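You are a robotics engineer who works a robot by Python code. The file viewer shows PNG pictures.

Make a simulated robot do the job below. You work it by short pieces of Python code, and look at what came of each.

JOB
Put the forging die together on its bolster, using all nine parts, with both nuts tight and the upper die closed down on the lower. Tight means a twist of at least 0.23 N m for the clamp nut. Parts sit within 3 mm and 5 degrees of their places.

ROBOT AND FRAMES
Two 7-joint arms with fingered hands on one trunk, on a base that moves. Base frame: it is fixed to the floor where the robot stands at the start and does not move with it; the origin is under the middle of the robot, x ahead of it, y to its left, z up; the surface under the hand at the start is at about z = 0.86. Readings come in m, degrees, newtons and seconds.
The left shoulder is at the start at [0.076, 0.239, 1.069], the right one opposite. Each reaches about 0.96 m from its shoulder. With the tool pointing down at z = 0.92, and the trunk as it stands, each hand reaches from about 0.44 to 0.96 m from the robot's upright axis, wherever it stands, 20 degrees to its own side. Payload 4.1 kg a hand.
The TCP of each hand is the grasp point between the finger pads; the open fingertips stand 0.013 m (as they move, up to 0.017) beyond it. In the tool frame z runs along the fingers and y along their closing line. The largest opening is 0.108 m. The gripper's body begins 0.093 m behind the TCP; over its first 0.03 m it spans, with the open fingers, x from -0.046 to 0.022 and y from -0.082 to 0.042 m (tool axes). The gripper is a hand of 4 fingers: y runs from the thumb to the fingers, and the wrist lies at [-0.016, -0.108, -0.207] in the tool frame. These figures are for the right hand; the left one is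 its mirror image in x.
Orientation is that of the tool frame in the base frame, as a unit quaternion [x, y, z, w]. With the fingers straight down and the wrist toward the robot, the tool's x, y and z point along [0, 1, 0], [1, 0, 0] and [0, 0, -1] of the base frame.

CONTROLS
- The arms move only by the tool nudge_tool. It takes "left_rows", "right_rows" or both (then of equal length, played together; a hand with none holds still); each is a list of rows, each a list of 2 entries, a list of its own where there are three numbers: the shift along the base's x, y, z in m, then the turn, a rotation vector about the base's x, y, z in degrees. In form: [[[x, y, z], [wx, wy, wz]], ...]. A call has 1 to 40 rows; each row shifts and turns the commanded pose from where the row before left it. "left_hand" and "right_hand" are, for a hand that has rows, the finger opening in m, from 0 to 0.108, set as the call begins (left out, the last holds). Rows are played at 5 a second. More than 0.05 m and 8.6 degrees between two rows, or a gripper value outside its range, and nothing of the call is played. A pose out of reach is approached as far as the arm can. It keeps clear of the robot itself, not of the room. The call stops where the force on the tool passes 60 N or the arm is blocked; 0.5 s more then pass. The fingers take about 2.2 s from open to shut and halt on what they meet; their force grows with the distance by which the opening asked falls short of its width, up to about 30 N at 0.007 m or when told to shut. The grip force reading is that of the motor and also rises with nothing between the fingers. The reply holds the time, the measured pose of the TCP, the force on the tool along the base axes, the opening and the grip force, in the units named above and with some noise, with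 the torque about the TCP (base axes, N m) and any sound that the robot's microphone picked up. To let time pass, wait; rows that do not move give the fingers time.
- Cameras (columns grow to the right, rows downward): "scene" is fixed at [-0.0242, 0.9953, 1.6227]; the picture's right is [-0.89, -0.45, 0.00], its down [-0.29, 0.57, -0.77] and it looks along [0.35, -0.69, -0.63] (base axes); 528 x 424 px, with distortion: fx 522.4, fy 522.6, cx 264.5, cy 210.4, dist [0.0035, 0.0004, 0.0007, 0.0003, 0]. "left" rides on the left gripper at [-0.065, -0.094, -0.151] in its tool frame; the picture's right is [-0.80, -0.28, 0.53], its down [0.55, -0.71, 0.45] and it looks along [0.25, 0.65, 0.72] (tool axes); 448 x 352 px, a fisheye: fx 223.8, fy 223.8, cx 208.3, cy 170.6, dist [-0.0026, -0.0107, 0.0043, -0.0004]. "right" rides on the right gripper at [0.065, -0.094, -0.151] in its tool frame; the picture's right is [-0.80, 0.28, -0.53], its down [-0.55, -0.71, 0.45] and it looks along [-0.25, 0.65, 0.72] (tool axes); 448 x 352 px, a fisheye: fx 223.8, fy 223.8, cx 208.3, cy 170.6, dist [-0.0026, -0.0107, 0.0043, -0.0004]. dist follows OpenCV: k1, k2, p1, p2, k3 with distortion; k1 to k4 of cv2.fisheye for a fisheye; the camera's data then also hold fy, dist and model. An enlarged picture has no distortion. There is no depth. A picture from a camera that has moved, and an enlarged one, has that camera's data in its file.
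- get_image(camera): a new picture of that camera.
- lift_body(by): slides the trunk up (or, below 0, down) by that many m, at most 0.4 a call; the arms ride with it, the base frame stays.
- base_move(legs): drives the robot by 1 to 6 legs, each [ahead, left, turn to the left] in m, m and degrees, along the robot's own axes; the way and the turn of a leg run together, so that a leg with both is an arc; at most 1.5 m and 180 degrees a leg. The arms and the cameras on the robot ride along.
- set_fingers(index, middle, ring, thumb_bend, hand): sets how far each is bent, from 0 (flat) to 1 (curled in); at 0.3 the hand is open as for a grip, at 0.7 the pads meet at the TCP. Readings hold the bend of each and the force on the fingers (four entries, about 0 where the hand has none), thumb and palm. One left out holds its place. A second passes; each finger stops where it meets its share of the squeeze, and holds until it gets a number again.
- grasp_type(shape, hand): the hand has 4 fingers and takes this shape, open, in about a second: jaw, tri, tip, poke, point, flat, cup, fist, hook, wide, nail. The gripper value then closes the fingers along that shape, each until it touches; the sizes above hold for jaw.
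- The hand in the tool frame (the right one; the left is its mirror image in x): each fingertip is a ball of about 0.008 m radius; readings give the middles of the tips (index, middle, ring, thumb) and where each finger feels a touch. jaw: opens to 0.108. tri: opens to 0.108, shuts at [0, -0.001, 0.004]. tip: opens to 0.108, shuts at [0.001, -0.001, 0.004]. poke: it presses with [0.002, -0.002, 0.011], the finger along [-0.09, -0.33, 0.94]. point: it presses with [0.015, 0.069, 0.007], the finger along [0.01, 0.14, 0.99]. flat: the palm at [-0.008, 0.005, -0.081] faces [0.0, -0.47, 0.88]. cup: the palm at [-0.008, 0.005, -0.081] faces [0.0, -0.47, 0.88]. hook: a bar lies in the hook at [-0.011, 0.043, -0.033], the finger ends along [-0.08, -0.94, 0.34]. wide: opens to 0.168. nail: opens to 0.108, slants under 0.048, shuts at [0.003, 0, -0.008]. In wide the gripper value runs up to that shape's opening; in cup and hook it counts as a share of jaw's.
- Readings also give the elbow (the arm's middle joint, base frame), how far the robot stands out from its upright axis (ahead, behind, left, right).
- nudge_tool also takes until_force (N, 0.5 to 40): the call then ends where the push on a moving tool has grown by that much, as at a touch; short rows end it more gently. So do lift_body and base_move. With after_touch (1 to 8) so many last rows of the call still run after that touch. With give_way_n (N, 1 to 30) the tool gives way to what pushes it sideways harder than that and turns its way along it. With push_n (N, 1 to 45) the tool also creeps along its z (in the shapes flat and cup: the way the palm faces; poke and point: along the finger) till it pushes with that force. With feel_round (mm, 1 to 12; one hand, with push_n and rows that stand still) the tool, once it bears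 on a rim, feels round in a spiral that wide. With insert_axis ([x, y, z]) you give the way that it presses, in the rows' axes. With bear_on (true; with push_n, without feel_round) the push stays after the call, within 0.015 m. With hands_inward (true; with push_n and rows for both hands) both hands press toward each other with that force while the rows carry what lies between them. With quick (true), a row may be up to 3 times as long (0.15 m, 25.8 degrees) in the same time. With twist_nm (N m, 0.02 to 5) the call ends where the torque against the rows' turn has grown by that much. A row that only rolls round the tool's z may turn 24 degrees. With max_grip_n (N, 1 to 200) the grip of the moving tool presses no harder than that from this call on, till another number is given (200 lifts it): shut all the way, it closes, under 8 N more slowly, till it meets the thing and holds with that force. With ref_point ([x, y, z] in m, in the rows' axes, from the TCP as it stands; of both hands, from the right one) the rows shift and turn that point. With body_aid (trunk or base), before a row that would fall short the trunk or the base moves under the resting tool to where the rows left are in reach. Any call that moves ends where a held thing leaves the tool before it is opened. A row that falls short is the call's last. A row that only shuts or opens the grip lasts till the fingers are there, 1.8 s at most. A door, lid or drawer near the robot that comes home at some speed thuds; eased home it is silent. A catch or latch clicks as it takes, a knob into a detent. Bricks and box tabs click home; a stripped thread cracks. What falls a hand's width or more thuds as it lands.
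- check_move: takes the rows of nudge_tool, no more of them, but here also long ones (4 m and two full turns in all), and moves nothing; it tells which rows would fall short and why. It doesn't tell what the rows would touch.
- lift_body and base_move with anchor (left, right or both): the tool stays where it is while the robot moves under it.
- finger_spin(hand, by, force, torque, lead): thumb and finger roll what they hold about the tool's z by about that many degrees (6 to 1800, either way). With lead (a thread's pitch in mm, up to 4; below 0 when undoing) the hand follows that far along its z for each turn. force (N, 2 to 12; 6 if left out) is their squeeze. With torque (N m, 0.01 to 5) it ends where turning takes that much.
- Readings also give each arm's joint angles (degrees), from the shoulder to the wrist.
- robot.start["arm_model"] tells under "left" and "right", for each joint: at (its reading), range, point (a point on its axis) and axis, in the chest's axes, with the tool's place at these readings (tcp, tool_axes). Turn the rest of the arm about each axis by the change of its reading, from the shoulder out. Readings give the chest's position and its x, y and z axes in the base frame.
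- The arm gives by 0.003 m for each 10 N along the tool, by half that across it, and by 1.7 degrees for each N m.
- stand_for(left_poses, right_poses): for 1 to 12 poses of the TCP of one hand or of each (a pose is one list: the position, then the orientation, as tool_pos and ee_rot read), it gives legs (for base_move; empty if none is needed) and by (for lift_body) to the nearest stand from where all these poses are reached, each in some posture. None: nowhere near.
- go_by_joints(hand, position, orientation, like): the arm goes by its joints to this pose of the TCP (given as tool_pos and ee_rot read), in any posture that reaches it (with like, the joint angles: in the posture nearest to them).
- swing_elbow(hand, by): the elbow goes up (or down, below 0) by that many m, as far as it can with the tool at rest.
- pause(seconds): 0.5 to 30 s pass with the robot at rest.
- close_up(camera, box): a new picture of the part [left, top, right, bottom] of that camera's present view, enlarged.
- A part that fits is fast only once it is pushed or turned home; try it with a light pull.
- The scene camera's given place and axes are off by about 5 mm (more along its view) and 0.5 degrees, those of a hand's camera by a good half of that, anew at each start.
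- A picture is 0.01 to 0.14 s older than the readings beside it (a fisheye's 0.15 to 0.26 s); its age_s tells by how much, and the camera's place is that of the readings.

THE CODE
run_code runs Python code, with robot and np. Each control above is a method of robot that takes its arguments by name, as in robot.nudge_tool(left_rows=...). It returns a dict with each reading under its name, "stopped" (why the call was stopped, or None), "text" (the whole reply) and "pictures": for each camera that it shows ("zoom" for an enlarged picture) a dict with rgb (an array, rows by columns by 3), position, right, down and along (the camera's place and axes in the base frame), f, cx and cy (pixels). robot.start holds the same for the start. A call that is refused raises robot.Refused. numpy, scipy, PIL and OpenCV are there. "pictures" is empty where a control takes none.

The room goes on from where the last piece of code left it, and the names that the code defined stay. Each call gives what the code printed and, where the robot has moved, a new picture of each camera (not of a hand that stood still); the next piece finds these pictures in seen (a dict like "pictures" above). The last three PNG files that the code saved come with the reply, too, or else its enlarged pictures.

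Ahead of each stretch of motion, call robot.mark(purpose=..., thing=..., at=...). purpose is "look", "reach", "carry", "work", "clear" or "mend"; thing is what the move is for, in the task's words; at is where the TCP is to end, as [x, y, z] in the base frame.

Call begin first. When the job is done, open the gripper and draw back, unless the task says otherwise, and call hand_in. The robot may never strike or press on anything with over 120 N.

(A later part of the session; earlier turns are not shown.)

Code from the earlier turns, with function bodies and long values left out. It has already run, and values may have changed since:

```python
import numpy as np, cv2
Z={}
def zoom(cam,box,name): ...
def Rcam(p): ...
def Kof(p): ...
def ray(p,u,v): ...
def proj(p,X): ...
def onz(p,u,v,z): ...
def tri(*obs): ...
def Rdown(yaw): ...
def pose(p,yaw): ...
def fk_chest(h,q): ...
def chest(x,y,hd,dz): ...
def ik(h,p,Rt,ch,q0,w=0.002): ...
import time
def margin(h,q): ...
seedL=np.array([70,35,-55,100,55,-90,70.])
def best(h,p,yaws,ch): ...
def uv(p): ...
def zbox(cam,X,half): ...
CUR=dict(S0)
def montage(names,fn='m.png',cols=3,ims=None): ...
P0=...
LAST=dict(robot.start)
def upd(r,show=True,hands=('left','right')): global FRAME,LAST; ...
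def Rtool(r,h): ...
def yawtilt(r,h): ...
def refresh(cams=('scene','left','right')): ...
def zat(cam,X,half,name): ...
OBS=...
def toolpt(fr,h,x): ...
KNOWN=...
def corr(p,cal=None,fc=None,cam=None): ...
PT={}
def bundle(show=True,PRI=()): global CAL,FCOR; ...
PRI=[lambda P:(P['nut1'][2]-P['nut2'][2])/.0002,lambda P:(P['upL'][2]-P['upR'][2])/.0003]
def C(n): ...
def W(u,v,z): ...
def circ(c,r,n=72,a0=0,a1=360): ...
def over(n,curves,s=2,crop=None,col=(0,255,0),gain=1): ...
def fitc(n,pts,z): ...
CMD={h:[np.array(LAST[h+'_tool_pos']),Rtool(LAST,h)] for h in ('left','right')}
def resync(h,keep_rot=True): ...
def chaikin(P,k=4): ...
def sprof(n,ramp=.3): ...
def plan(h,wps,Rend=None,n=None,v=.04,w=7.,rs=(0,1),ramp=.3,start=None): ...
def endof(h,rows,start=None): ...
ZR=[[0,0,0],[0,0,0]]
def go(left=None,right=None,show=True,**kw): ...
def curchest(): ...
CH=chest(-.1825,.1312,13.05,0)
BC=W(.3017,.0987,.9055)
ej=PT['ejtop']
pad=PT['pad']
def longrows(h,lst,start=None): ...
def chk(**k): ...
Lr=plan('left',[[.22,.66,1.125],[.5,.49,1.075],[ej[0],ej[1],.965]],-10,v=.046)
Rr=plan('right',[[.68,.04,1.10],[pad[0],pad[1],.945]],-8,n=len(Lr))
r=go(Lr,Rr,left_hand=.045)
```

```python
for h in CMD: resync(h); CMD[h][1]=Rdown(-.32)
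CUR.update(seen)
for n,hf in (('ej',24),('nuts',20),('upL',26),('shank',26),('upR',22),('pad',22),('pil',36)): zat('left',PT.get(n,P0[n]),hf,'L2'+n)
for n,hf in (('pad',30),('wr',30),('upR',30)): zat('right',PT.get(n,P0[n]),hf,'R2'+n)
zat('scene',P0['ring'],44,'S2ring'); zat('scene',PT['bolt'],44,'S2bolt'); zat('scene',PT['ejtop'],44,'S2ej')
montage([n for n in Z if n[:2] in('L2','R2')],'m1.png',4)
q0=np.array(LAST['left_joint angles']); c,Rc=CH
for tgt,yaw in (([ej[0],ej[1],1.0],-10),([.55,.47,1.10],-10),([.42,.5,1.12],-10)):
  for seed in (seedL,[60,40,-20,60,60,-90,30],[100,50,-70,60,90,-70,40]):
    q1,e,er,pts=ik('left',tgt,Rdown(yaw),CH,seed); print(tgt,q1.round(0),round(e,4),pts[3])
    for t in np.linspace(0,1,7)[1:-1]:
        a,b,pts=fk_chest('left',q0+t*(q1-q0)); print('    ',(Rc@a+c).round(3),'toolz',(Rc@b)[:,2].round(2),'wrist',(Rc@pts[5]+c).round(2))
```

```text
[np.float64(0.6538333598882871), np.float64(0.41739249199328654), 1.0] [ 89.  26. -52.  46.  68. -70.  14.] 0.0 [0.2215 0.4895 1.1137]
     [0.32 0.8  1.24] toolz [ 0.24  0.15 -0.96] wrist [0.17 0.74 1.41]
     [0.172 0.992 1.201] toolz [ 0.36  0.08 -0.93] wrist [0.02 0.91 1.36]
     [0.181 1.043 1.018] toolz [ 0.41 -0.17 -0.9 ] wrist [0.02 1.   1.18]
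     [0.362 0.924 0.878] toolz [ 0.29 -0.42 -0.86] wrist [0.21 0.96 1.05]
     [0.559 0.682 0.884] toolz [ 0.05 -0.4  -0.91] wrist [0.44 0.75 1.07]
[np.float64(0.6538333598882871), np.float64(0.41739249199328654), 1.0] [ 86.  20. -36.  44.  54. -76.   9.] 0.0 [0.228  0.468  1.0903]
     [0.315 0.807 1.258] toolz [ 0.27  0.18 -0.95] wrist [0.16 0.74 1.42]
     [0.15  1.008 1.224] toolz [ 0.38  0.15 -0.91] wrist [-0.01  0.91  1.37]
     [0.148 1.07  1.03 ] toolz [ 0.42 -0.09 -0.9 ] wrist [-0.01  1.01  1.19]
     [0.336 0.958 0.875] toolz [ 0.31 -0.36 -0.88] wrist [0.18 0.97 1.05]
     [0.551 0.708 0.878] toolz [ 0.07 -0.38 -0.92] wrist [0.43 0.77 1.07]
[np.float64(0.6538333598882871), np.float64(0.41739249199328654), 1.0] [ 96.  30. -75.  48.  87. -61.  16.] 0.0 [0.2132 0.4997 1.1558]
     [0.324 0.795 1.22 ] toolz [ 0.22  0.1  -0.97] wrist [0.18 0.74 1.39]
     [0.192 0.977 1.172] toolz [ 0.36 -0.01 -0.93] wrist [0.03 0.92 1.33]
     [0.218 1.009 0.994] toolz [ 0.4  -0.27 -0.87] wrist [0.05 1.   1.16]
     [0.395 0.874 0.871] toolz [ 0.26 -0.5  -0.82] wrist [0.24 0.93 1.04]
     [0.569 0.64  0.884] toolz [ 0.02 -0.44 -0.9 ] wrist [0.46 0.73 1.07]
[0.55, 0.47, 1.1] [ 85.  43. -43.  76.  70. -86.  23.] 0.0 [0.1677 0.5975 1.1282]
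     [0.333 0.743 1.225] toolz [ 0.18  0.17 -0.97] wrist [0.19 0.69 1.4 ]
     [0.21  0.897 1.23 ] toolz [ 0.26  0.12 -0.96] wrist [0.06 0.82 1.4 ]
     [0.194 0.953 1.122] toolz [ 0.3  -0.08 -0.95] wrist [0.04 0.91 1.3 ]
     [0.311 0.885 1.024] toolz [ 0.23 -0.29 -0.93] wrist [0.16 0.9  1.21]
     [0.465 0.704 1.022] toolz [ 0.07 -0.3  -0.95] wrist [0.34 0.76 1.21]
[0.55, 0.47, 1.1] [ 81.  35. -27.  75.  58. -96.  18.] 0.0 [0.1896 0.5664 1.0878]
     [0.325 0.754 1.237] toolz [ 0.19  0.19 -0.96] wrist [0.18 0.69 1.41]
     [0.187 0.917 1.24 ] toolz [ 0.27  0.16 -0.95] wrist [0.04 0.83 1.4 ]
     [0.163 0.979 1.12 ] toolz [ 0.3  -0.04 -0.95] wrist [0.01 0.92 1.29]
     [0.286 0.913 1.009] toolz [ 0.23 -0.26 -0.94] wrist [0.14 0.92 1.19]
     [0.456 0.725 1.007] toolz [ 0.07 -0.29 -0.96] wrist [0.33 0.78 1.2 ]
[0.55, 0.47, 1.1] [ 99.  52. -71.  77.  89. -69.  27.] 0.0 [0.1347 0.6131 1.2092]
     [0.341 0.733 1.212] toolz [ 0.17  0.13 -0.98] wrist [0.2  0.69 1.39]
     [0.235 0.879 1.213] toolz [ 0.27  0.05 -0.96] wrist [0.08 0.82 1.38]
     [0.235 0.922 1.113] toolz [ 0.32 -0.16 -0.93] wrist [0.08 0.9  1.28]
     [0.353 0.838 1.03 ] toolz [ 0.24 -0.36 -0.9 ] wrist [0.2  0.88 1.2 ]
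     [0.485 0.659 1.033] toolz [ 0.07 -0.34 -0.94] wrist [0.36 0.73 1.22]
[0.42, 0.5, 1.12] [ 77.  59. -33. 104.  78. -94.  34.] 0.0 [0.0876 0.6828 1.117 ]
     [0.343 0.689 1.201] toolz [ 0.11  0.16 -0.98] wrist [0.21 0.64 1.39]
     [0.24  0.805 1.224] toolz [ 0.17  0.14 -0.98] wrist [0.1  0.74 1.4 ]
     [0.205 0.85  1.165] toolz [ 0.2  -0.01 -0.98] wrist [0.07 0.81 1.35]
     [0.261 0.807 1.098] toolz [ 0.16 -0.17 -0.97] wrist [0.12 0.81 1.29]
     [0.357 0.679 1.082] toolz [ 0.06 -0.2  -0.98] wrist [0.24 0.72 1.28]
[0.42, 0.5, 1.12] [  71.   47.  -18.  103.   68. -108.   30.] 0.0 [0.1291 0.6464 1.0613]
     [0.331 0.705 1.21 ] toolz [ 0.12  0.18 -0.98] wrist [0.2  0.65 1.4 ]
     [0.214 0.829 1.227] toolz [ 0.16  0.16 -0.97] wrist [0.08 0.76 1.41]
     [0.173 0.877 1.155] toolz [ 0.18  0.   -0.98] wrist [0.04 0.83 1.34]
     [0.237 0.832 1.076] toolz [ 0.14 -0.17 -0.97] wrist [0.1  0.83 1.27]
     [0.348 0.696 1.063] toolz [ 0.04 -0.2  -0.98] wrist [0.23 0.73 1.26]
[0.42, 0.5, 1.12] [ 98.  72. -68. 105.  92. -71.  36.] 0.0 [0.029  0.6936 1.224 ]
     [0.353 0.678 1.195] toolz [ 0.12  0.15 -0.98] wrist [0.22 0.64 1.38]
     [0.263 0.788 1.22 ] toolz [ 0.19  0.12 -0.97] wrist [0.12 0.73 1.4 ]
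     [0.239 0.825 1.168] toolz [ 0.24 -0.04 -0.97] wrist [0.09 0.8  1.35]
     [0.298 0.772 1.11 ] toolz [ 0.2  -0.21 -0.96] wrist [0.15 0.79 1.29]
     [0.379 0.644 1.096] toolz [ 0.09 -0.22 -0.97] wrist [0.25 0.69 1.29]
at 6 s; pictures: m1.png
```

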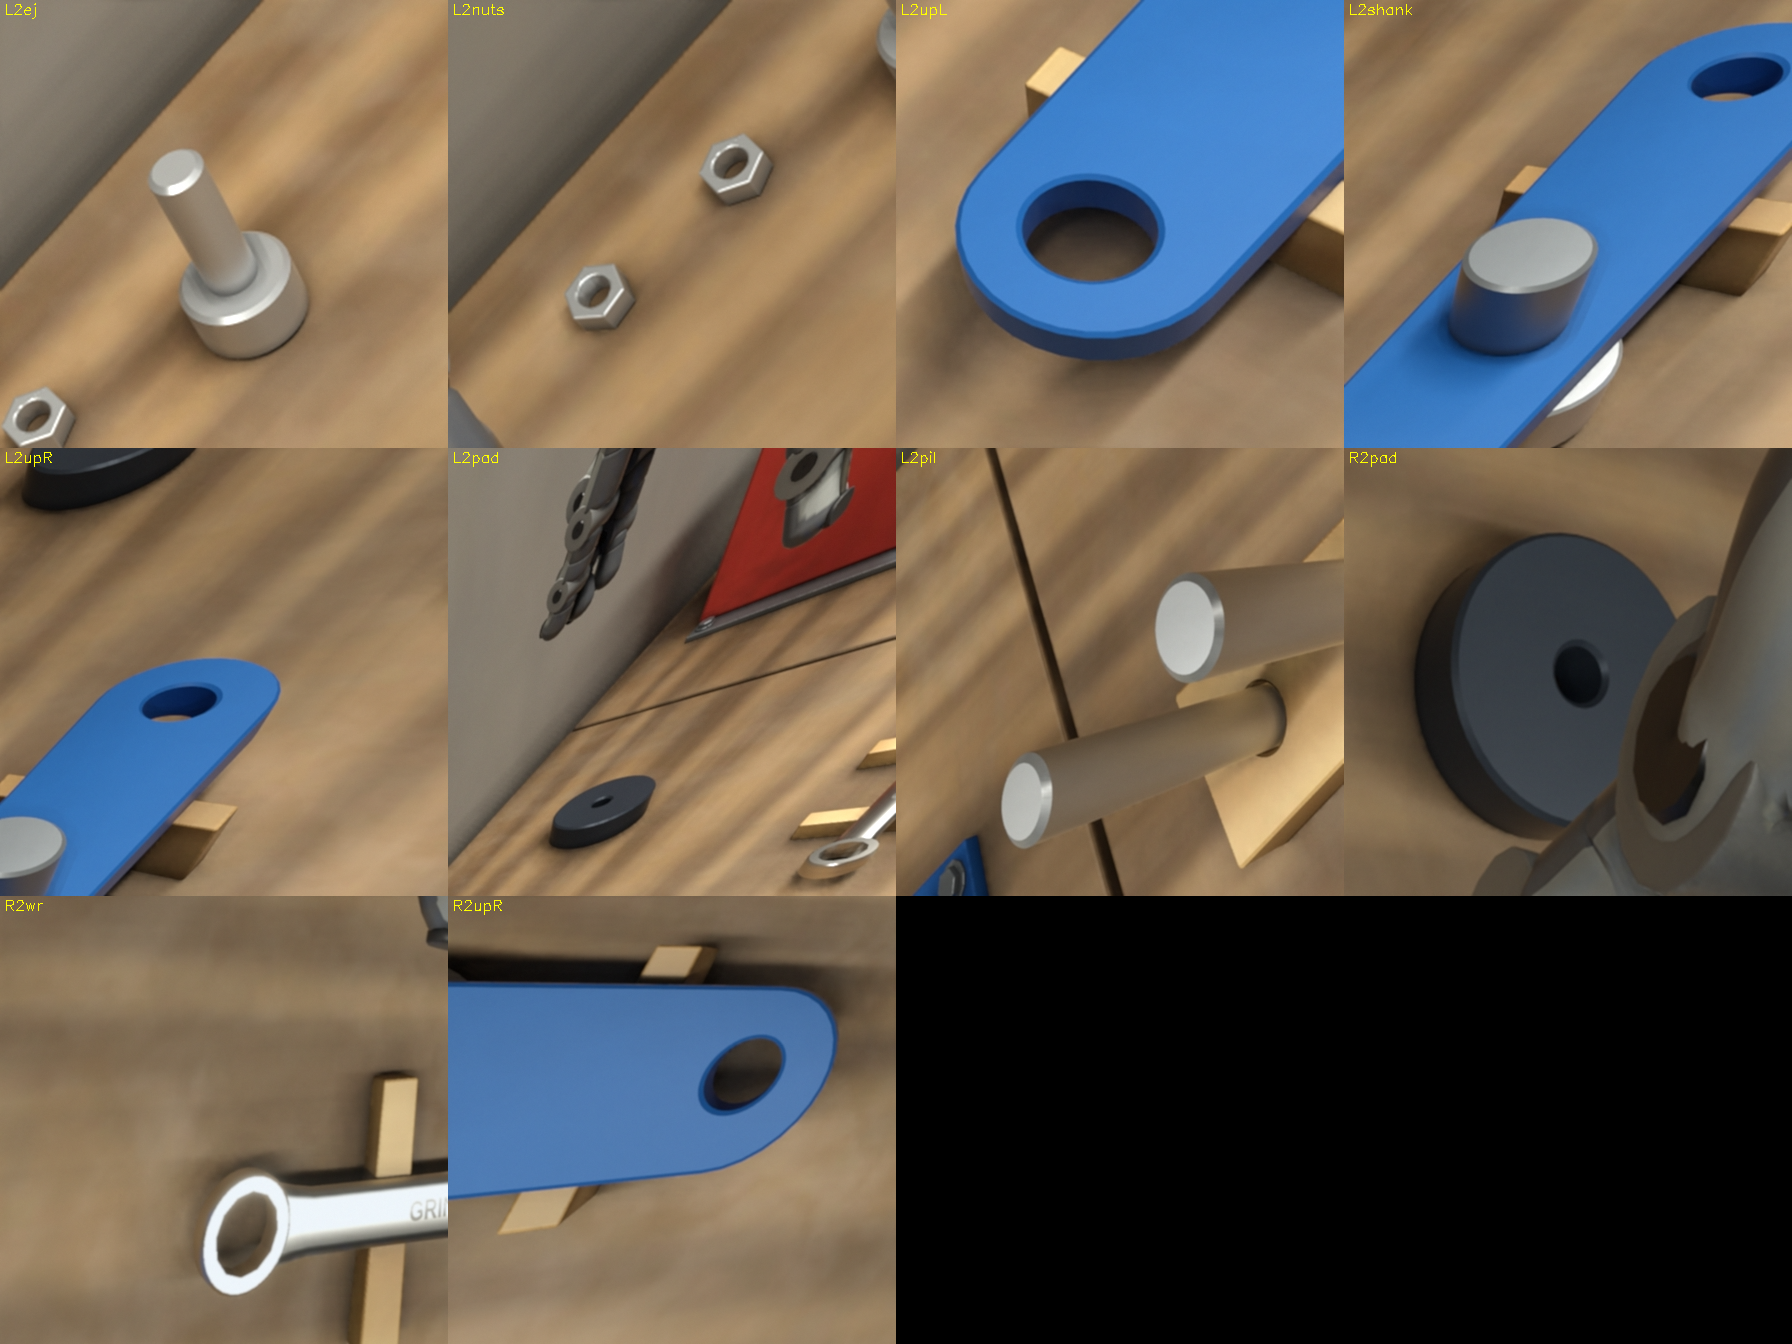

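```python
def follow(st,yaw=-10):
    return longrows('left',[([ej[0],ej[1],.915],yaw),([ej[0],ej[1],1.03],yaw),([BC[0],BC[1],1.03],-55),([BC[0],BC[1],.925],-55),([.65,.53,.87],10)],st)
def trial(B,yb,via):
    r1=plan('left',[[.3,.56,1.10],B],yb,v=.049,w=8.4,ramp=.2); s1=endof('left',r1)
    r2=plan('left',via+[[ej[0],ej[1],.965]],-10,v=.049,w=8.4,start=s1,ramp=.2); rows=r1+r2; more=follow(endof('left',rows))
    if len(rows+more)>40: more=more[:40-len(rows)]
    return rows,chk(left_rows=rows+more)
t0=time.time()
for B in ([.2,.62,1.08],[.15,.66,1.08],[.15,.66,1.0],[.2,.58,1.0],[.12,.70,1.06],[.15,.55,1.05]):
    for yb in (0,20,-20):
        rows,res=trial(B,yb,[[.33,.48,1.02],[.55,.42,1.03]]); print(B,yb,len(rows),res[0][:30],res[0][res[0].find('('):][:60])
print(time.time()-t0)
```

```text
[0.2, 0.62, 1.08] 0 20 left hand would fall short: ro (row 14: joint 1, 2 at its end (1 is at the shoulder); short
[0.2, 0.62, 1.08] 20 20 left hand would fall short: ro (row 14: joint 1, 2 at its end (1 is at the shoulder); short
[0.2, 0.62, 1.08] -20 20 left hand would fall short: ro (row 14: joint 1, 2 at its end (1 is at the shoulder); short
[0.15, 0.66, 1.08] 0 23 left hand would fall short: ro (row 17: joint 1, 2 at its end (1 is at the shoulder); short
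[0.15, 0.66, 1.08] 20 23 left hand would fall short: ro (row 17: joint 1, 2 at its end (1 is at the shoulder); short
[0.15, 0.66, 1.08] -20 23 left hand would fall short: ro (row 17: joint 1, 2 at its end (1 is at the shoulder); short
[0.15, 0.66, 1.0] 0 23 left hand would fall short: ro (row 17: joint 1, 2 at its end (1 is at the shoulder); short
[0.15, 0.66, 1.0] 20 23 left hand would fall short: ro (row 17: joint 1, 2 at its end (1 is at the shoulder); short
[0.15, 0.66, 1.0] -20 23 left hand would fall short: ro (row 17: joint 1, 2 at its end (1 is at the shoulder); short
[0.2, 0.58, 1.0] 0 20 left hand would fall short: ro (row 14: joint 1, 2 at its end (1 is at the shoulder); short
[0.2, 0.58, 1.0] 20 20 left hand would fall short: ro (row 14: joint 1, 2 at its end (1 is at the shoulder); short
[0.2, 0.58, 1.0] -20 20 left hand would fall short: ro (row 14: joint 1, 2 at its end (1 is at the shoulder); short
[0.12, 0.7, 1.06] 0 25 left hand would fall short: ro (row 19: joint 1, 2 at its end (1 is at the shoulder); short
[0.12, 0.7, 1.06] 20 25 left hand would fall short: ro (row 19: joint 1, 2 at its end (1 is at the shoulder); short
[0.12, 0.7, 1.06] -20 25 left hand would fall short: ro (row 19: joint 1, 2 at its end (1 is at the shoulder); short
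[0.15, 0.55, 1.05] 0 20 left hand would fall short: ro (row 14: joint 1, 2 at its end (1 is at the shoulder); short
[0.15, 0.55, 1.05] 20 20 left hand would fall short: ro (row 7: joint 4 at its end (1 is at the shoulder); short by 
[0.15, 0.55, 1.05] -20 20 left hand would fall short: ro (row 14: joint 1, 2 at its end (1 is at the shoulder); short
12.03383731842041
at 6 s; pictures: scene
```

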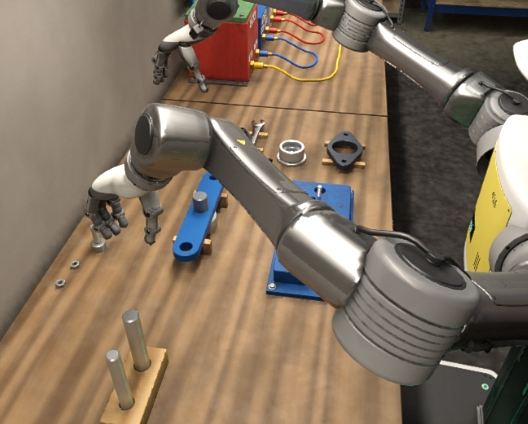

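```python
p0=np.array(LAST['left_tool_pos'])
def segd(P,a,b):
    t=np.clip((P-a)@(b-a)/((b-a)@(b-a)),0,1); return np.linalg.norm(P-a-np.outer(t,b-a),axis=1)
for tgt in ([.3,.55,1.14],[.25,.6,1.14],[.25,.68,1.15],[.2,.65,1.14],[.3,.65,1.16],[.33,.62,1.18]):
  for seed in ([40,70,-20,125,70,-90,40],[60,60,-30,120,70,-100,40],[90,80,-65,120,90,-70,40]):
    q1,e,er,pts=ik('left',tgt,Rdown(0),CH,seed)
    P=np.array([Rc@fk_chest('left',q0+t*(q1-q0))[0]+c for t in np.linspace(0,1,21)])
    print(tgt,q1.round(0),round(e,4),'elbow',pts[3].round(2),'dev',segd(P,p0,np.array(tgt)).max().round(3),'minz',P[:,2].min().round(3),'pil',np.linalg.norm(P-PT['pilB'],axis=1).min().round(3))
```

```text
[0.3, 0.55, 1.14] [  67.   70.  -17.  121.   85. -104.   46.] 0.0 elbow [0.01 0.73 1.11] dev 0.252 minz 1.09 pil 0.124
[0.3, 0.55, 1.14] [  66.   70.  -16.  121.   85. -105.   46.] 0.0 elbow [0.01 0.73 1.11] dev 0.254 minz 1.09 pil 0.124
[0.3, 0.55, 1.14] [ 96.  90. -61. 122.  95. -77.  46.] 0.0 elbow [-0.08  0.73  1.23] dev 0.228 minz 1.09 pil 0.126
[0.25, 0.6, 1.14] [  57.   80.   -7.  123.   92. -100.   41.] 0.0 elbow [-0.07  0.76  1.11] dev 0.166 minz 1.09 pil 0.125
[0.25, 0.6, 1.14] [  56.   77.   -4.  123.   90. -104.   41.] 0.0 elbow [-0.05  0.75  1.1 ] dev 0.174 minz 1.09 pil 0.125
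[0.25, 0.6, 1.14] [ 94. 100. -60. 124. 101. -75.  38.] 0.0 elbow [-0.16  0.74  1.22] dev 0.162 minz 1.09 pil 0.127
[0.25, 0.68, 1.15] [  52.   83.   -2.  112.   91. -100.   27.] 0.0 elbow [-0.09  0.76  1.11] dev 0.136 minz 1.09 pil 0.125
[0.25, 0.68, 1.15] [  52.   78.    1.  112.   89. -105.   27.] 0.0 elbow [-0.07  0.76  1.09] dev 0.148 minz 1.09 pil 0.125
[0.25, 0.68, 1.15] [ 92. 103. -61. 113. 104. -75.  24.] 0.0 elbow [-0.17  0.74  1.22] dev 0.133 minz 1.09 pil 0.126
[0.2, 0.65, 1.14] [  41.   84.   12.  122.   96. -102.   34.] 0.0 elbow [-0.12  0.76  1.09] dev 0.109 minz 1.09 pil 0.125
[0.2, 0.65, 1.14] [  44.   76.   15.  122.   92. -112.   34.] 0.0 elbow [-0.08  0.76  1.06] dev 0.126 minz 1.09 pil 0.125
[0.2, 0.65, 1.14] [ 94. 110. -62. 124. 107. -73.  28.] 0.0 elbow [-0.22  0.73  1.22] dev 0.123 minz 1.09 pil 0.129
[0.3, 0.65, 1.16] [  63.   75.  -12.  108.   86. -102.   30.] 0.0 elbow [-0.03  0.74  1.11] dev 0.204 minz 1.09 pil 0.126
[0.3, 0.65, 1.16] [  63.   75.  -11.  108.   85. -103.   30.] 0.0 elbow [-0.03  0.74  1.11] dev 0.206 minz 1.09 pil 0.126
[0.3, 0.65, 1.16] [ 94.  94. -61. 109. 100. -77.  29.] 0.0 elbow [-0.11  0.74  1.22] dev 0.18 minz 1.09 pil 0.126
[0.33, 0.62, 1.18] [  71.   70.  -17.  105.   83. -105.   32.] 0.0 elbow [0.02 0.73 1.13] dev 0.257 minz 1.09 pil 0.127
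[0.33, 0.62, 1.18] [  71.   70.  -17.  105.   83. -105.   32.] 0.0 elbow [0.02 0.73 1.13] dev 0.257 minz 1.09 pil 0.127
[0.33, 0.62, 1.18] [ 97.  87. -61. 106.  98. -80.  32.] 0.0 elbow [-0.07  0.73  1.23] dev 0.223 minz 1.09 pil 0.126
at 6 s; pictures: none, as the robot has not moved
```

```python
robot.mark(purpose='mend',thing='left arm posture on the way to the ejector pin',at=[.25,.60,1.14])
r=upd(robot.go_by_joints(hand='left',position=[.25,.60,1.14],orientation=[float(x) for x in Rdown(0).as_quat()],like=[60,78,-10,123,90,-100,41]))
print(r['left_joint angles'],r['left_elbow'])
CMD['left']=[np.array([.25,.60,1.14]),Rdown(0)]
Lr=plan('left',[[.52,.46,1.075],[ej[0],ej[1],.965]],-10,v=.046)
Rr=plan('right',[[pad[0],pad[1],.945]],-8,n=len(Lr)); more=follow(endof('left',Lr))
res=chk(left_rows=Lr+more,right_rows=Rr+[ZR]*len(more)); print(res)
if res==['every row is in reach']:
    robot.mark(purpose='reach',thing='ejector pin',at=[float(ej[0]),float(ej[1]),.915])
    r=go(Lr,Rr)
```

```text
t 10.5 stopped: None frame 3
  left [0.2479 0.5992 1.1404] yaw/tilt [ 0.16  0.   -0.16] F [0.2, -0.3, -0.2] M [-0.02, 0.01, 0.03] open 0.0441 grip 0.0 ff [0.0, 0.1, 0.0, 0.1, 0.0, 0.0]
  right [0.6621 0.0581 1.0824] yaw/tilt [-0.32  0.    0.16] F [-0.8, -0.1, 0.9] M [-0.01, 0.0, 0.01] open 0.1078 grip 0.1 ff [0.1, 0.0, 0.1, 0.0, 0.0, 0.1]
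[60.1, 89.5, -14.9, 123.7, 96.5, -91.1, 40.8] [-0.106, 0.756, 1.1538]
['every row is in reach']
t 14.2 stopped: None frame 4
   ["left joints allow a turn about the tool's z of: [20.0, -60.0]", "right joints allow a turn about the tool's z of: [40.0, -10.0]"]
  left [0.6536 0.4174 0.964 ] yaw/tilt [-9.98 -0.09 -0.07] F [-0.1, -0.2, 0.2] M [-0.02, 0.02, 0.03] open 0.0441 grip 0.1 ff [0.1, 0.0, 0.0, 0.0, 0.0, 0.0]
  right [ 0.7396 -0.0434  0.9456] yaw/tilt [-8.35 -0.16  0.01] F [0.6, 0.4, -0.1] M [-0.01, 0.01, 0.03] open 0.1078 grip 0.1 ff [0.0, 0.0, 0.1, 0.0, 0.1, 0.1]
   cmd [0.6538 0.4174 0.965 ] meas-cmd mm [-0.2  0.  -1. ] rot [-0.07  0.09  0.02] elbow [0.2182, 0.506, 1.0843] q [84.2, 26.9, -49.7, 53.1, 63.5, -70.1, 16.8]
   cmd [ 0.7392 -0.0446  0.945 ] meas-cmd mm [0.4 1.2 0.6] rot [ 0.01  0.16 -0.35] elbow [0.3245, -0.1875, 1.1339] q [86.7, 52.5, -71.8, 41.9, -105.6, 64.4, -148.2]
at 14 s; pictures: scene, right, left
```

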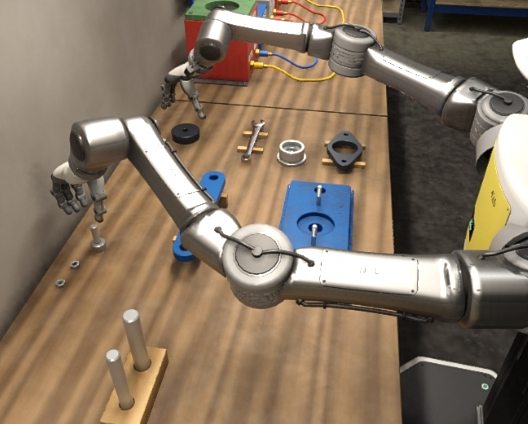

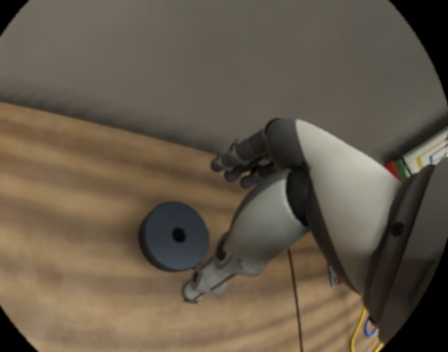

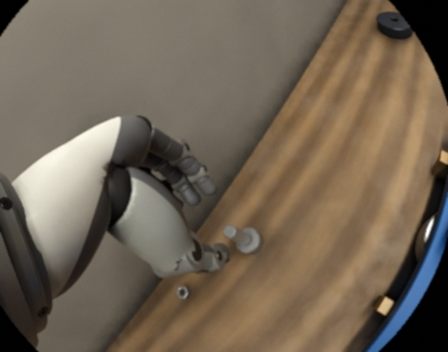

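```python
CUR.update(seen)
zat('left',PT['ejtop']-[0,0,.02],32,'L4ej'); zat('left',PT['nut2'],24,'L4nut2'); zat('right',PT['pad'],44,'R4pad'); zat('left',PT['pad'],22,'L4pad')
zat('scene',BC,44,'S4bol'); zat('scene',PT['ejtop']+[0,0,.02],44,'S4ej'); zat('scene',PT['pad']+[0,0,.04],44,'S4pad')
montage(['L4ej','L4nut2','R4pad','L4pad'],'m1.png',4)
tl=[toolpt(4,'left',t) for t in LAST['left_fingertips']]; tr=[toolpt(4,'right',t) for t in LAST['right_fingertips']]
def ball(n,X,r=.008):
    d=X-C(n)['position']; d/=np.linalg.norm(d); a=np.cross(d,[0,0,1.]); a/=np.linalg.norm(a); b=np.cross(d,a); t=np.linspace(0,2*np.pi,25)
    return X+r*(np.outer(np.cos(t),a)+np.outer(np.sin(t),b))
montage(['ej','pad'],'m2.png',2,[over('S4ej',[ball('S4ej',t) for t in tl]+[PT['ejtop']]),over('S4pad',[ball('S4pad',t) for t in tr]+[PT['pad']])])
montage(['bol','ej'],'m3.png',2,[over('S4bol',[circ(BC,.0402),circ(BC-[0,0,.012],.0158)]),over('L4ej',[ball('L4ej',t) for t in tl]+[PT['ejtop']])])
```

```text
at 14 s; pictures: m1.png
```

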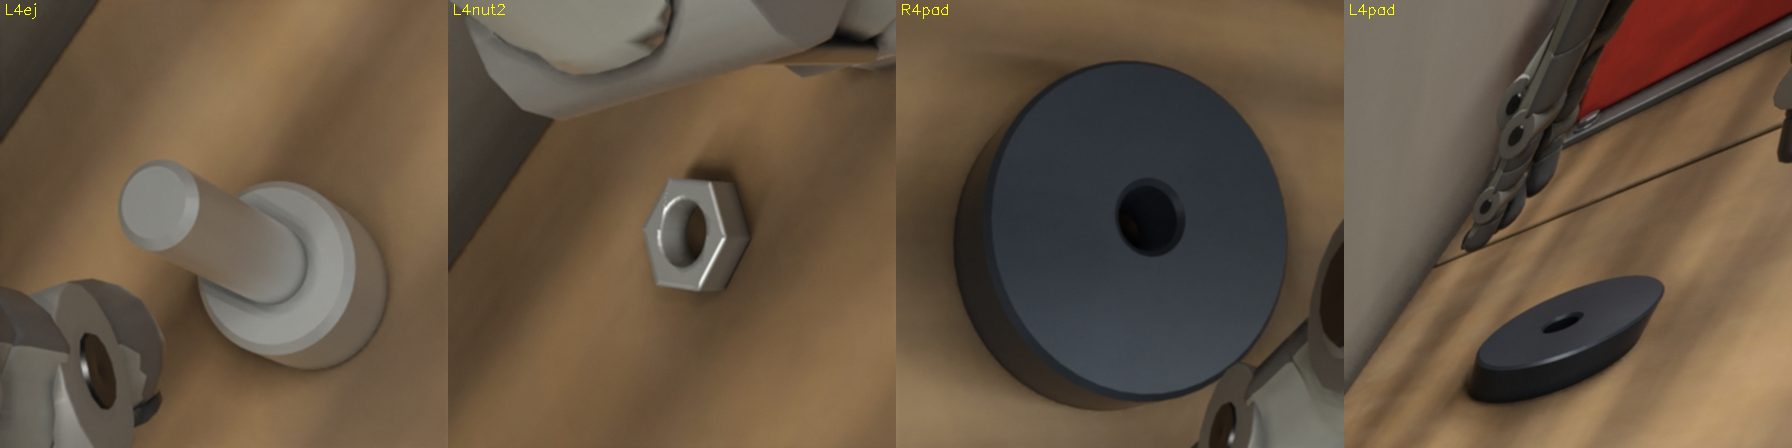

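View /workdir/runs/start0/m2.png

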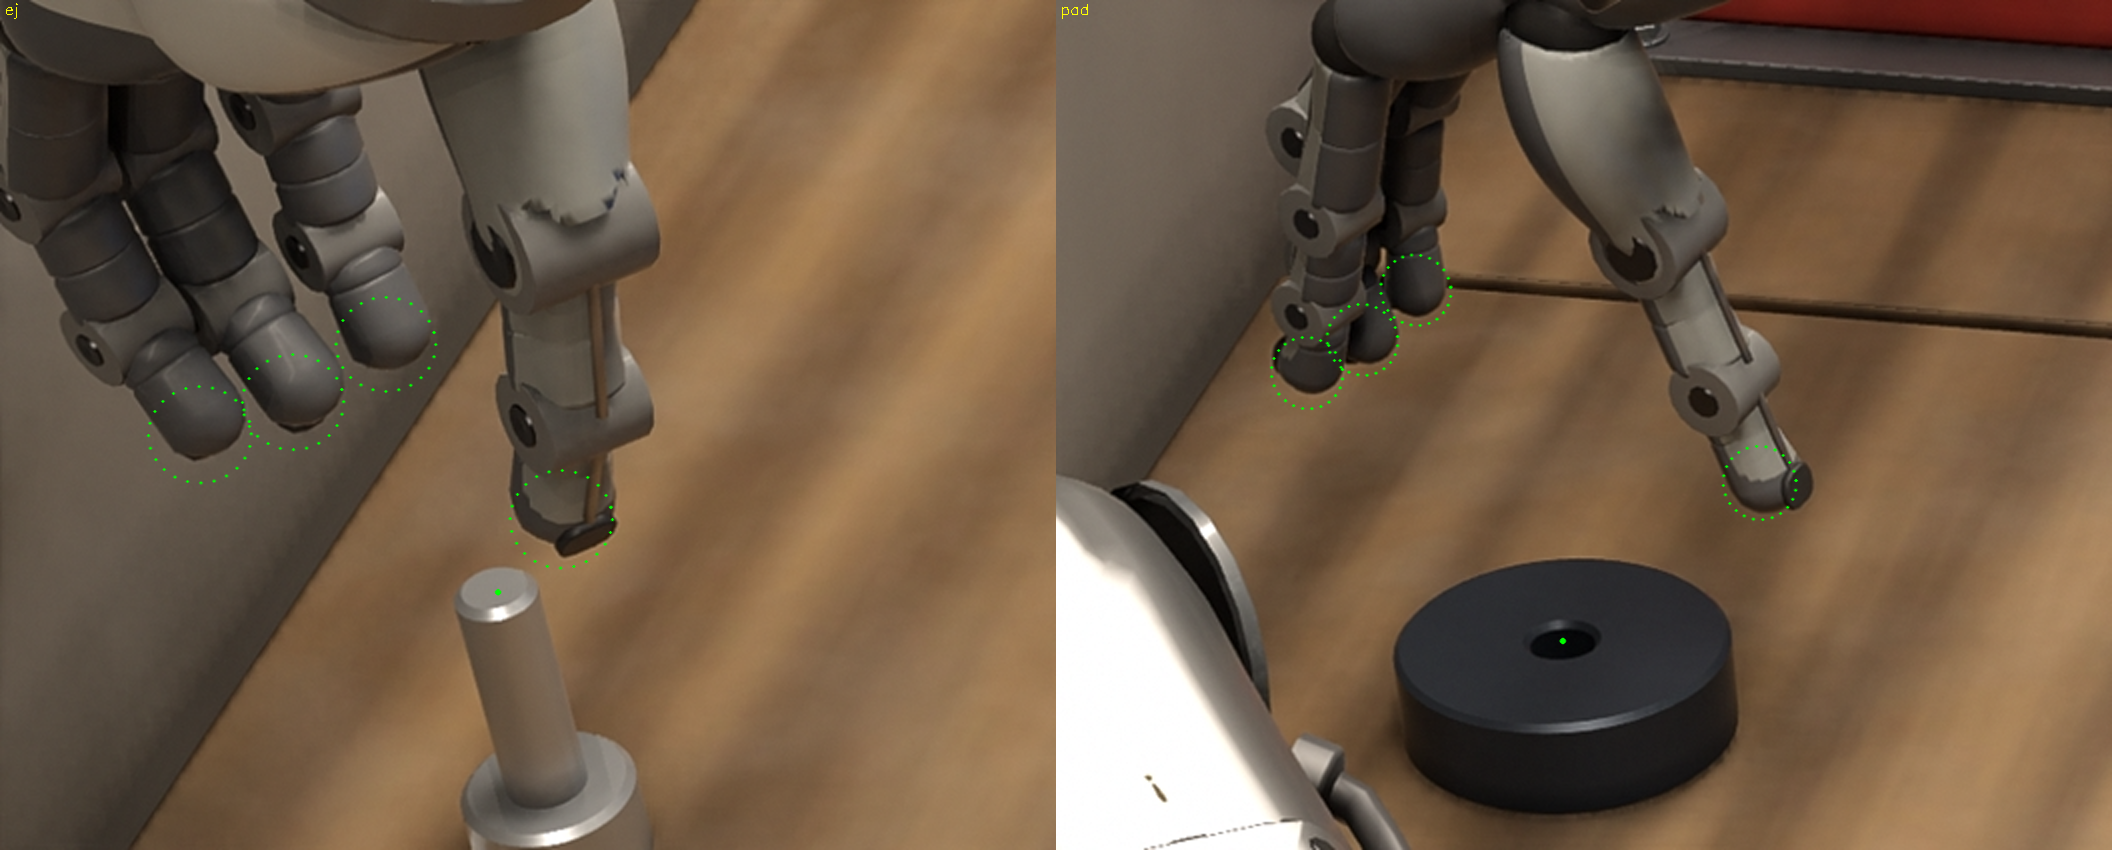

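View /workdir/runs/start0/m3.png

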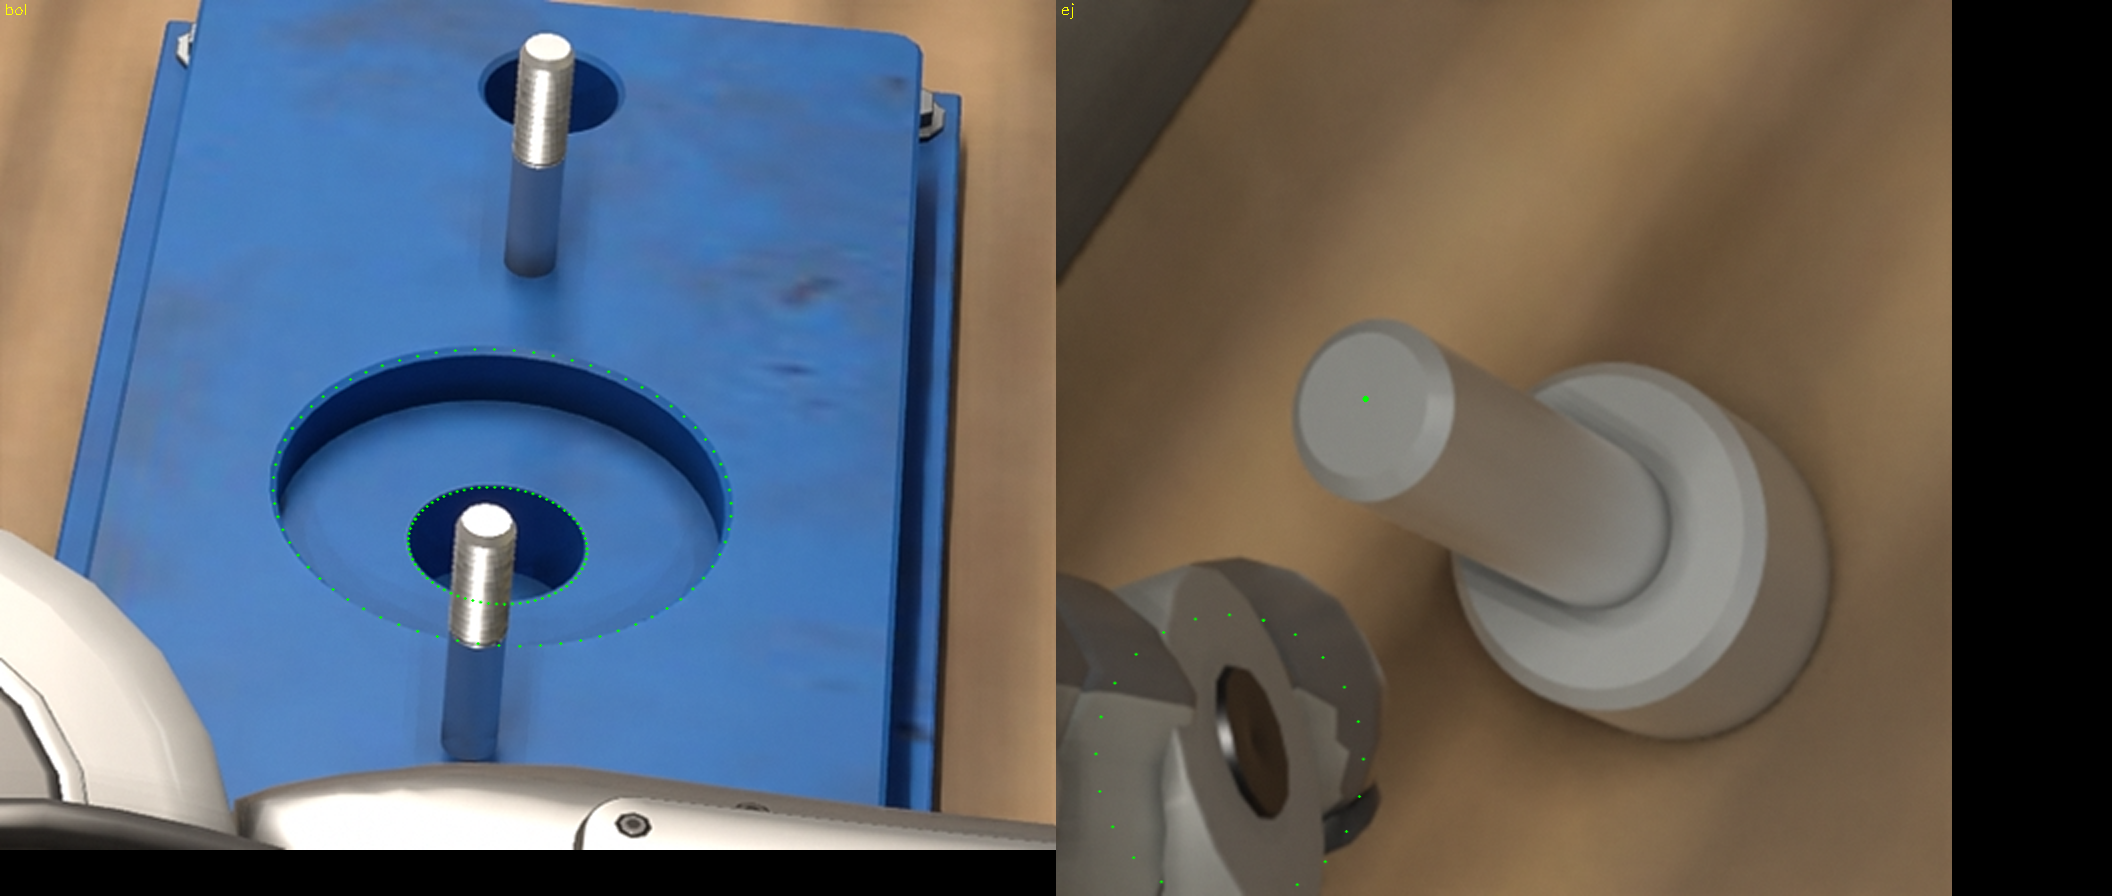

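```python
def add(n,*o): OBS.setdefault(n,[]).extend(o)
add('ejtop',('L2ej',176,171),('L4ej',153,204),('S4ej',249,295.5))
add('nut1',('L2ej',33,414),('L2nuts',283,163)); add('nut2',('L2nuts',145,291),('L4nut2',234,233))
add('upL',('L2upL',195,228)); add('shank',('L2shank',186,253)); add('upR',('L2shank',395,77),('L2upR',181,253),('R2upR',294,178))
add('pad',('L2pad',154,353),('R2pad',238,225),('R4pad',254,217),('L4pad',218,322),('S4pad',253,319.5))
add('pilB',('L2pil',289,181)); add('pilS',('L2pil',126,354)); add('wr',('R2wr',245,338))
for t,(a,b) in zip(tl,[(386,324),(295,385),(200,415),(560,500)]): KNOWN.append(('S4ej',a/2,b/2,t,.0015))
for t,(a,b) in zip(tr,[(254,361),(311,332),(360,285),(706,479)]): KNOWN.append(('S4pad',a/2,b/2,t,.0015))
bundle(PRI=PRI)
```

```text
cost 31.80890935400398
scene [ 3.3 -7.   5.9] [-0.21 -0.16 -0.01] sd [2.  1.9 2.2] [0.08 0.08 0.12]
left [-0.1 -1.8  3.2] [ 0.21 -0.15 -0.04] sd [1.1 1.2 1.6] [0.1  0.11 0.09]
right [-7.4 -2.3 -1.9] [-0.21 -0.18  0.17] sd [1.2 0.9 1.8] [0.13 0.11 0.11]
('left', 0) [ 0.1  0.4 -0. ] [-0.16  0.   -0.05]
('left', 1) [0.1 0.  0.3] [0.14 0.02 0.02]
('left', 2) [-0.  -0.6 -0.7] [ 0.03 -0.07  0.02]
('left', 4) [-0.   0.1  0.2] [-0.01  0.04  0.01]
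('right', 0) [-0.  -0.2  0. ] [ 0.07 -0.01  0.01]
('right', 1) [-0.2  0.3  0.2] [ 0.    0.03 -0.05]
('right', 2) [ 0.   0.2 -0.3] [-0.08 -0.02  0.02]
('right', 4) [ 0.1 -0.1  0.1] [ 0.02  0.02 -0.  ]
ejtop [0.6523 0.4194 0.9253] uv [0.7486 0.2026] sd [1.4 1.3 1.4]
nut1 [0.6614 0.4833 0.87  ] uv [0.7766 0.2607] sd [1.5 1.3 1.5]
nut2 [0.6507 0.5348 0.8699] uv [0.7819 0.313 ] sd [1.6 1.3 1.5]
pad [ 0.7384 -0.0424  0.886 ] uv [ 0.691  -0.2637] sd [1.3 1.6 1.5]
upL [0.4571 0.3762 0.9147] uv [0.5495 0.2203] sd [1.3 1.2 1.3]
upR [0.5291 0.1496 0.9149] uv [ 0.5495 -0.0174] sd [1.2 1.3 1.3]
shank [0.4934 0.2624 0.9507] uv [0.5496 0.1009] sd [1.4 1.4 1.6]
pilB [0.3775 0.6273 1.0192] uv [0.5495 0.4838] sd [1.6 1.1 1.5]
pilS [0.3565 0.6936 1.0191] uv [0.5495 0.5534] sd [1.6 1.1 1.5]
wr [ 0.5262 -0.004   0.8836] uv [ 0.5004 -0.1629] sd [1.1 1.5 1.4]
bolt [0.2737 0.3636 0.8801] uv [0.3708 0.2638] sd [1.3 1.2 2. ]
h1 [0.2207 0.3    0.9057] uv [0.301  0.2192] sd [1.3 1.4 1.9]
[('known', 'S1pad', array([-2.6, -8.4])), ('known', 'S4ej', array([0.1, 3.1])), ('known', 'S4ej', array([0.4, 2.7]))]
at 14 s; pictures: none, as the robot has not moved
```

```python
ej=PT['ejtop']; g=np.array([ej[0],ej[1],.915])-Rdown(-10).apply([0.0005,.0015,0])
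robot.mark(purpose='reach',thing='ejector pin',at=[float(x) for x in g])
r=go(plan('left',[g],v=.018),left_hand=.032)
r=go([ZR],left_hand=0,max_grip_n=12)
print(r['text'])
refresh(); zat('left',ej-[0,0,.03],44,'L6ej'); zat('scene',ej-[0,0,.02],44,'S6ej')
montage(['L6ej','S6ej'],'m1.png',2,[over('L6ej',[circ([ej[0],ej[1],.8795],.0135,36)]),over('S6ej',[circ([ej[0],ej[1],.8795],.0135,36)],crop=(30,0,480,424))])
```

```text
t 15.5 stopped: None frame 5
   ["left joints allow a turn about the tool's z of: [20.0, -70.0]"]
  left [0.6505 0.4189 0.9148] yaw/tilt [-9.98 -0.09 -0.07] F [0.1, -1.1, 0.2] M [-0.01, -0.01, -0.01] open 0.0306 grip 0.0 ff [0.0, 0.0, 0.0, 0.0, 0.0, 0.0]
   cmd [0.6508 0.4192 0.915 ] meas-cmd mm [-0.3 -0.3 -0.2] rot [-0.07  0.09  0.02] elbow [0.2133, 0.5212, 1.0518] q [80.5, 28.1, -52.7, 56.6, 63.0, -66.6, 19.2]
t 17.0 stopped: None frame 6
   ["left joints allow a turn about the tool's z of: [20.0, -70.0]"]
  left [0.6507 0.4182 0.9137] yaw/tilt [-9.98 -0.09 -0.07] F [-0.4, 0.3, -0.3] M [-0.01, 0.0, 0.04] open 0.0071 grip 10.3 ff [5.0, 2.3, 0.0, 0.0, 7.1, 0.1]
   cmd [0.6508 0.4192 0.915 ] meas-cmd mm [-0.1 -1.  -1.3] rot [-0.07  0.09  0.02] elbow [0.2133, 0.5212, 1.0518] q [80.5, 28.0, -52.7, 56.5, 63.0, -66.5, 19.1]
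t: 17.0
left_tool_pos: [0.6507, 0.4182, 0.9137]
left_ee_rot: [0.766, 0.643, -0.001, 0.0]
left_wrist_force: [-0.4, 0.3, -0.3]
left_mean force: [0.17, 0.04, 0.16]
left_moment: [-0.01, 0.0, 0.04]
left_opening: 0.0071
left_grasp_force: 10.3
left_shape: jaw
left_bend: [0.67, 0.7, 0.71, 0.66]
left_finger forces: [5.0, 2.3, 0.0, 0.0, 7.1, 0.1]
left_fingertips: [[-0.009, 0.0105, 0.0037], [0.0102, 0.0077, 0.0035], [0.0276, 0.005, 0.0], [-0.0007, -0.0117, 0.0015]]
left_touch: [[-0.006, 0.0066, 0.0041], [0.0034, 0.0055, 0.0037], -, [-0.0013, -0.0058, 0.0021]]
left_joint angles: [80.5, 28.0, -52.7, 56.5, 63.0, -66.5, 19.1]
left_elbow: [0.2133, 0.5212, 1.0518]
right_tool_pos: [0.7397, -0.0431, 0.9454]
right_ee_rot: [0.757, 0.654, -0.002, 0.0]
right_wrist_force: [0.2, -0.5, 0.6]
right_mean force: [-0.07, -0.1, -0.08]
right_moment: [-0.03, 0.02, -0.01]
right_opening: 0.1078
right_grasp_force: 0.0
right_shape: jaw
right_bend: [0.3, 0.3, 0.3, 0.3]
right_finger forces: [0.0, 0.0, 0.0, 0.1, 0.0, 0.0]
right_fingertips: [[0.0094, 0.0608, 0.004], [-0.0094, 0.0612, 0.0038], [-0.0285, 0.0616, -0.0006], [-0.007, -0.0603, 0.0018]]
right_joint angles: [87.2, 52.5, -71.7, 41.6, -105.5, 64.9, -148.5]
right_elbow: [0.3245, -0.1844, 1.1325]
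left joints allow a turn about the tool's z of: [20.0, -70.0]
trunk travel left (down, up): [-0.569, 0.371]
robot x, y, heading: [-0.1824, 0.1311, 13.1]
stands out: [0.934, 0.289, 0.374, 0.494]
chest position: [-0.1742, 0.1324, 1.0617]
chest axes: [[0.9747, 0.2234, -0.006], [-0.2234, 0.9747, 0.0009], [0.0061, 0.0005, 1.0]]
at 17 s; pictures: scene, left, m1.png
```

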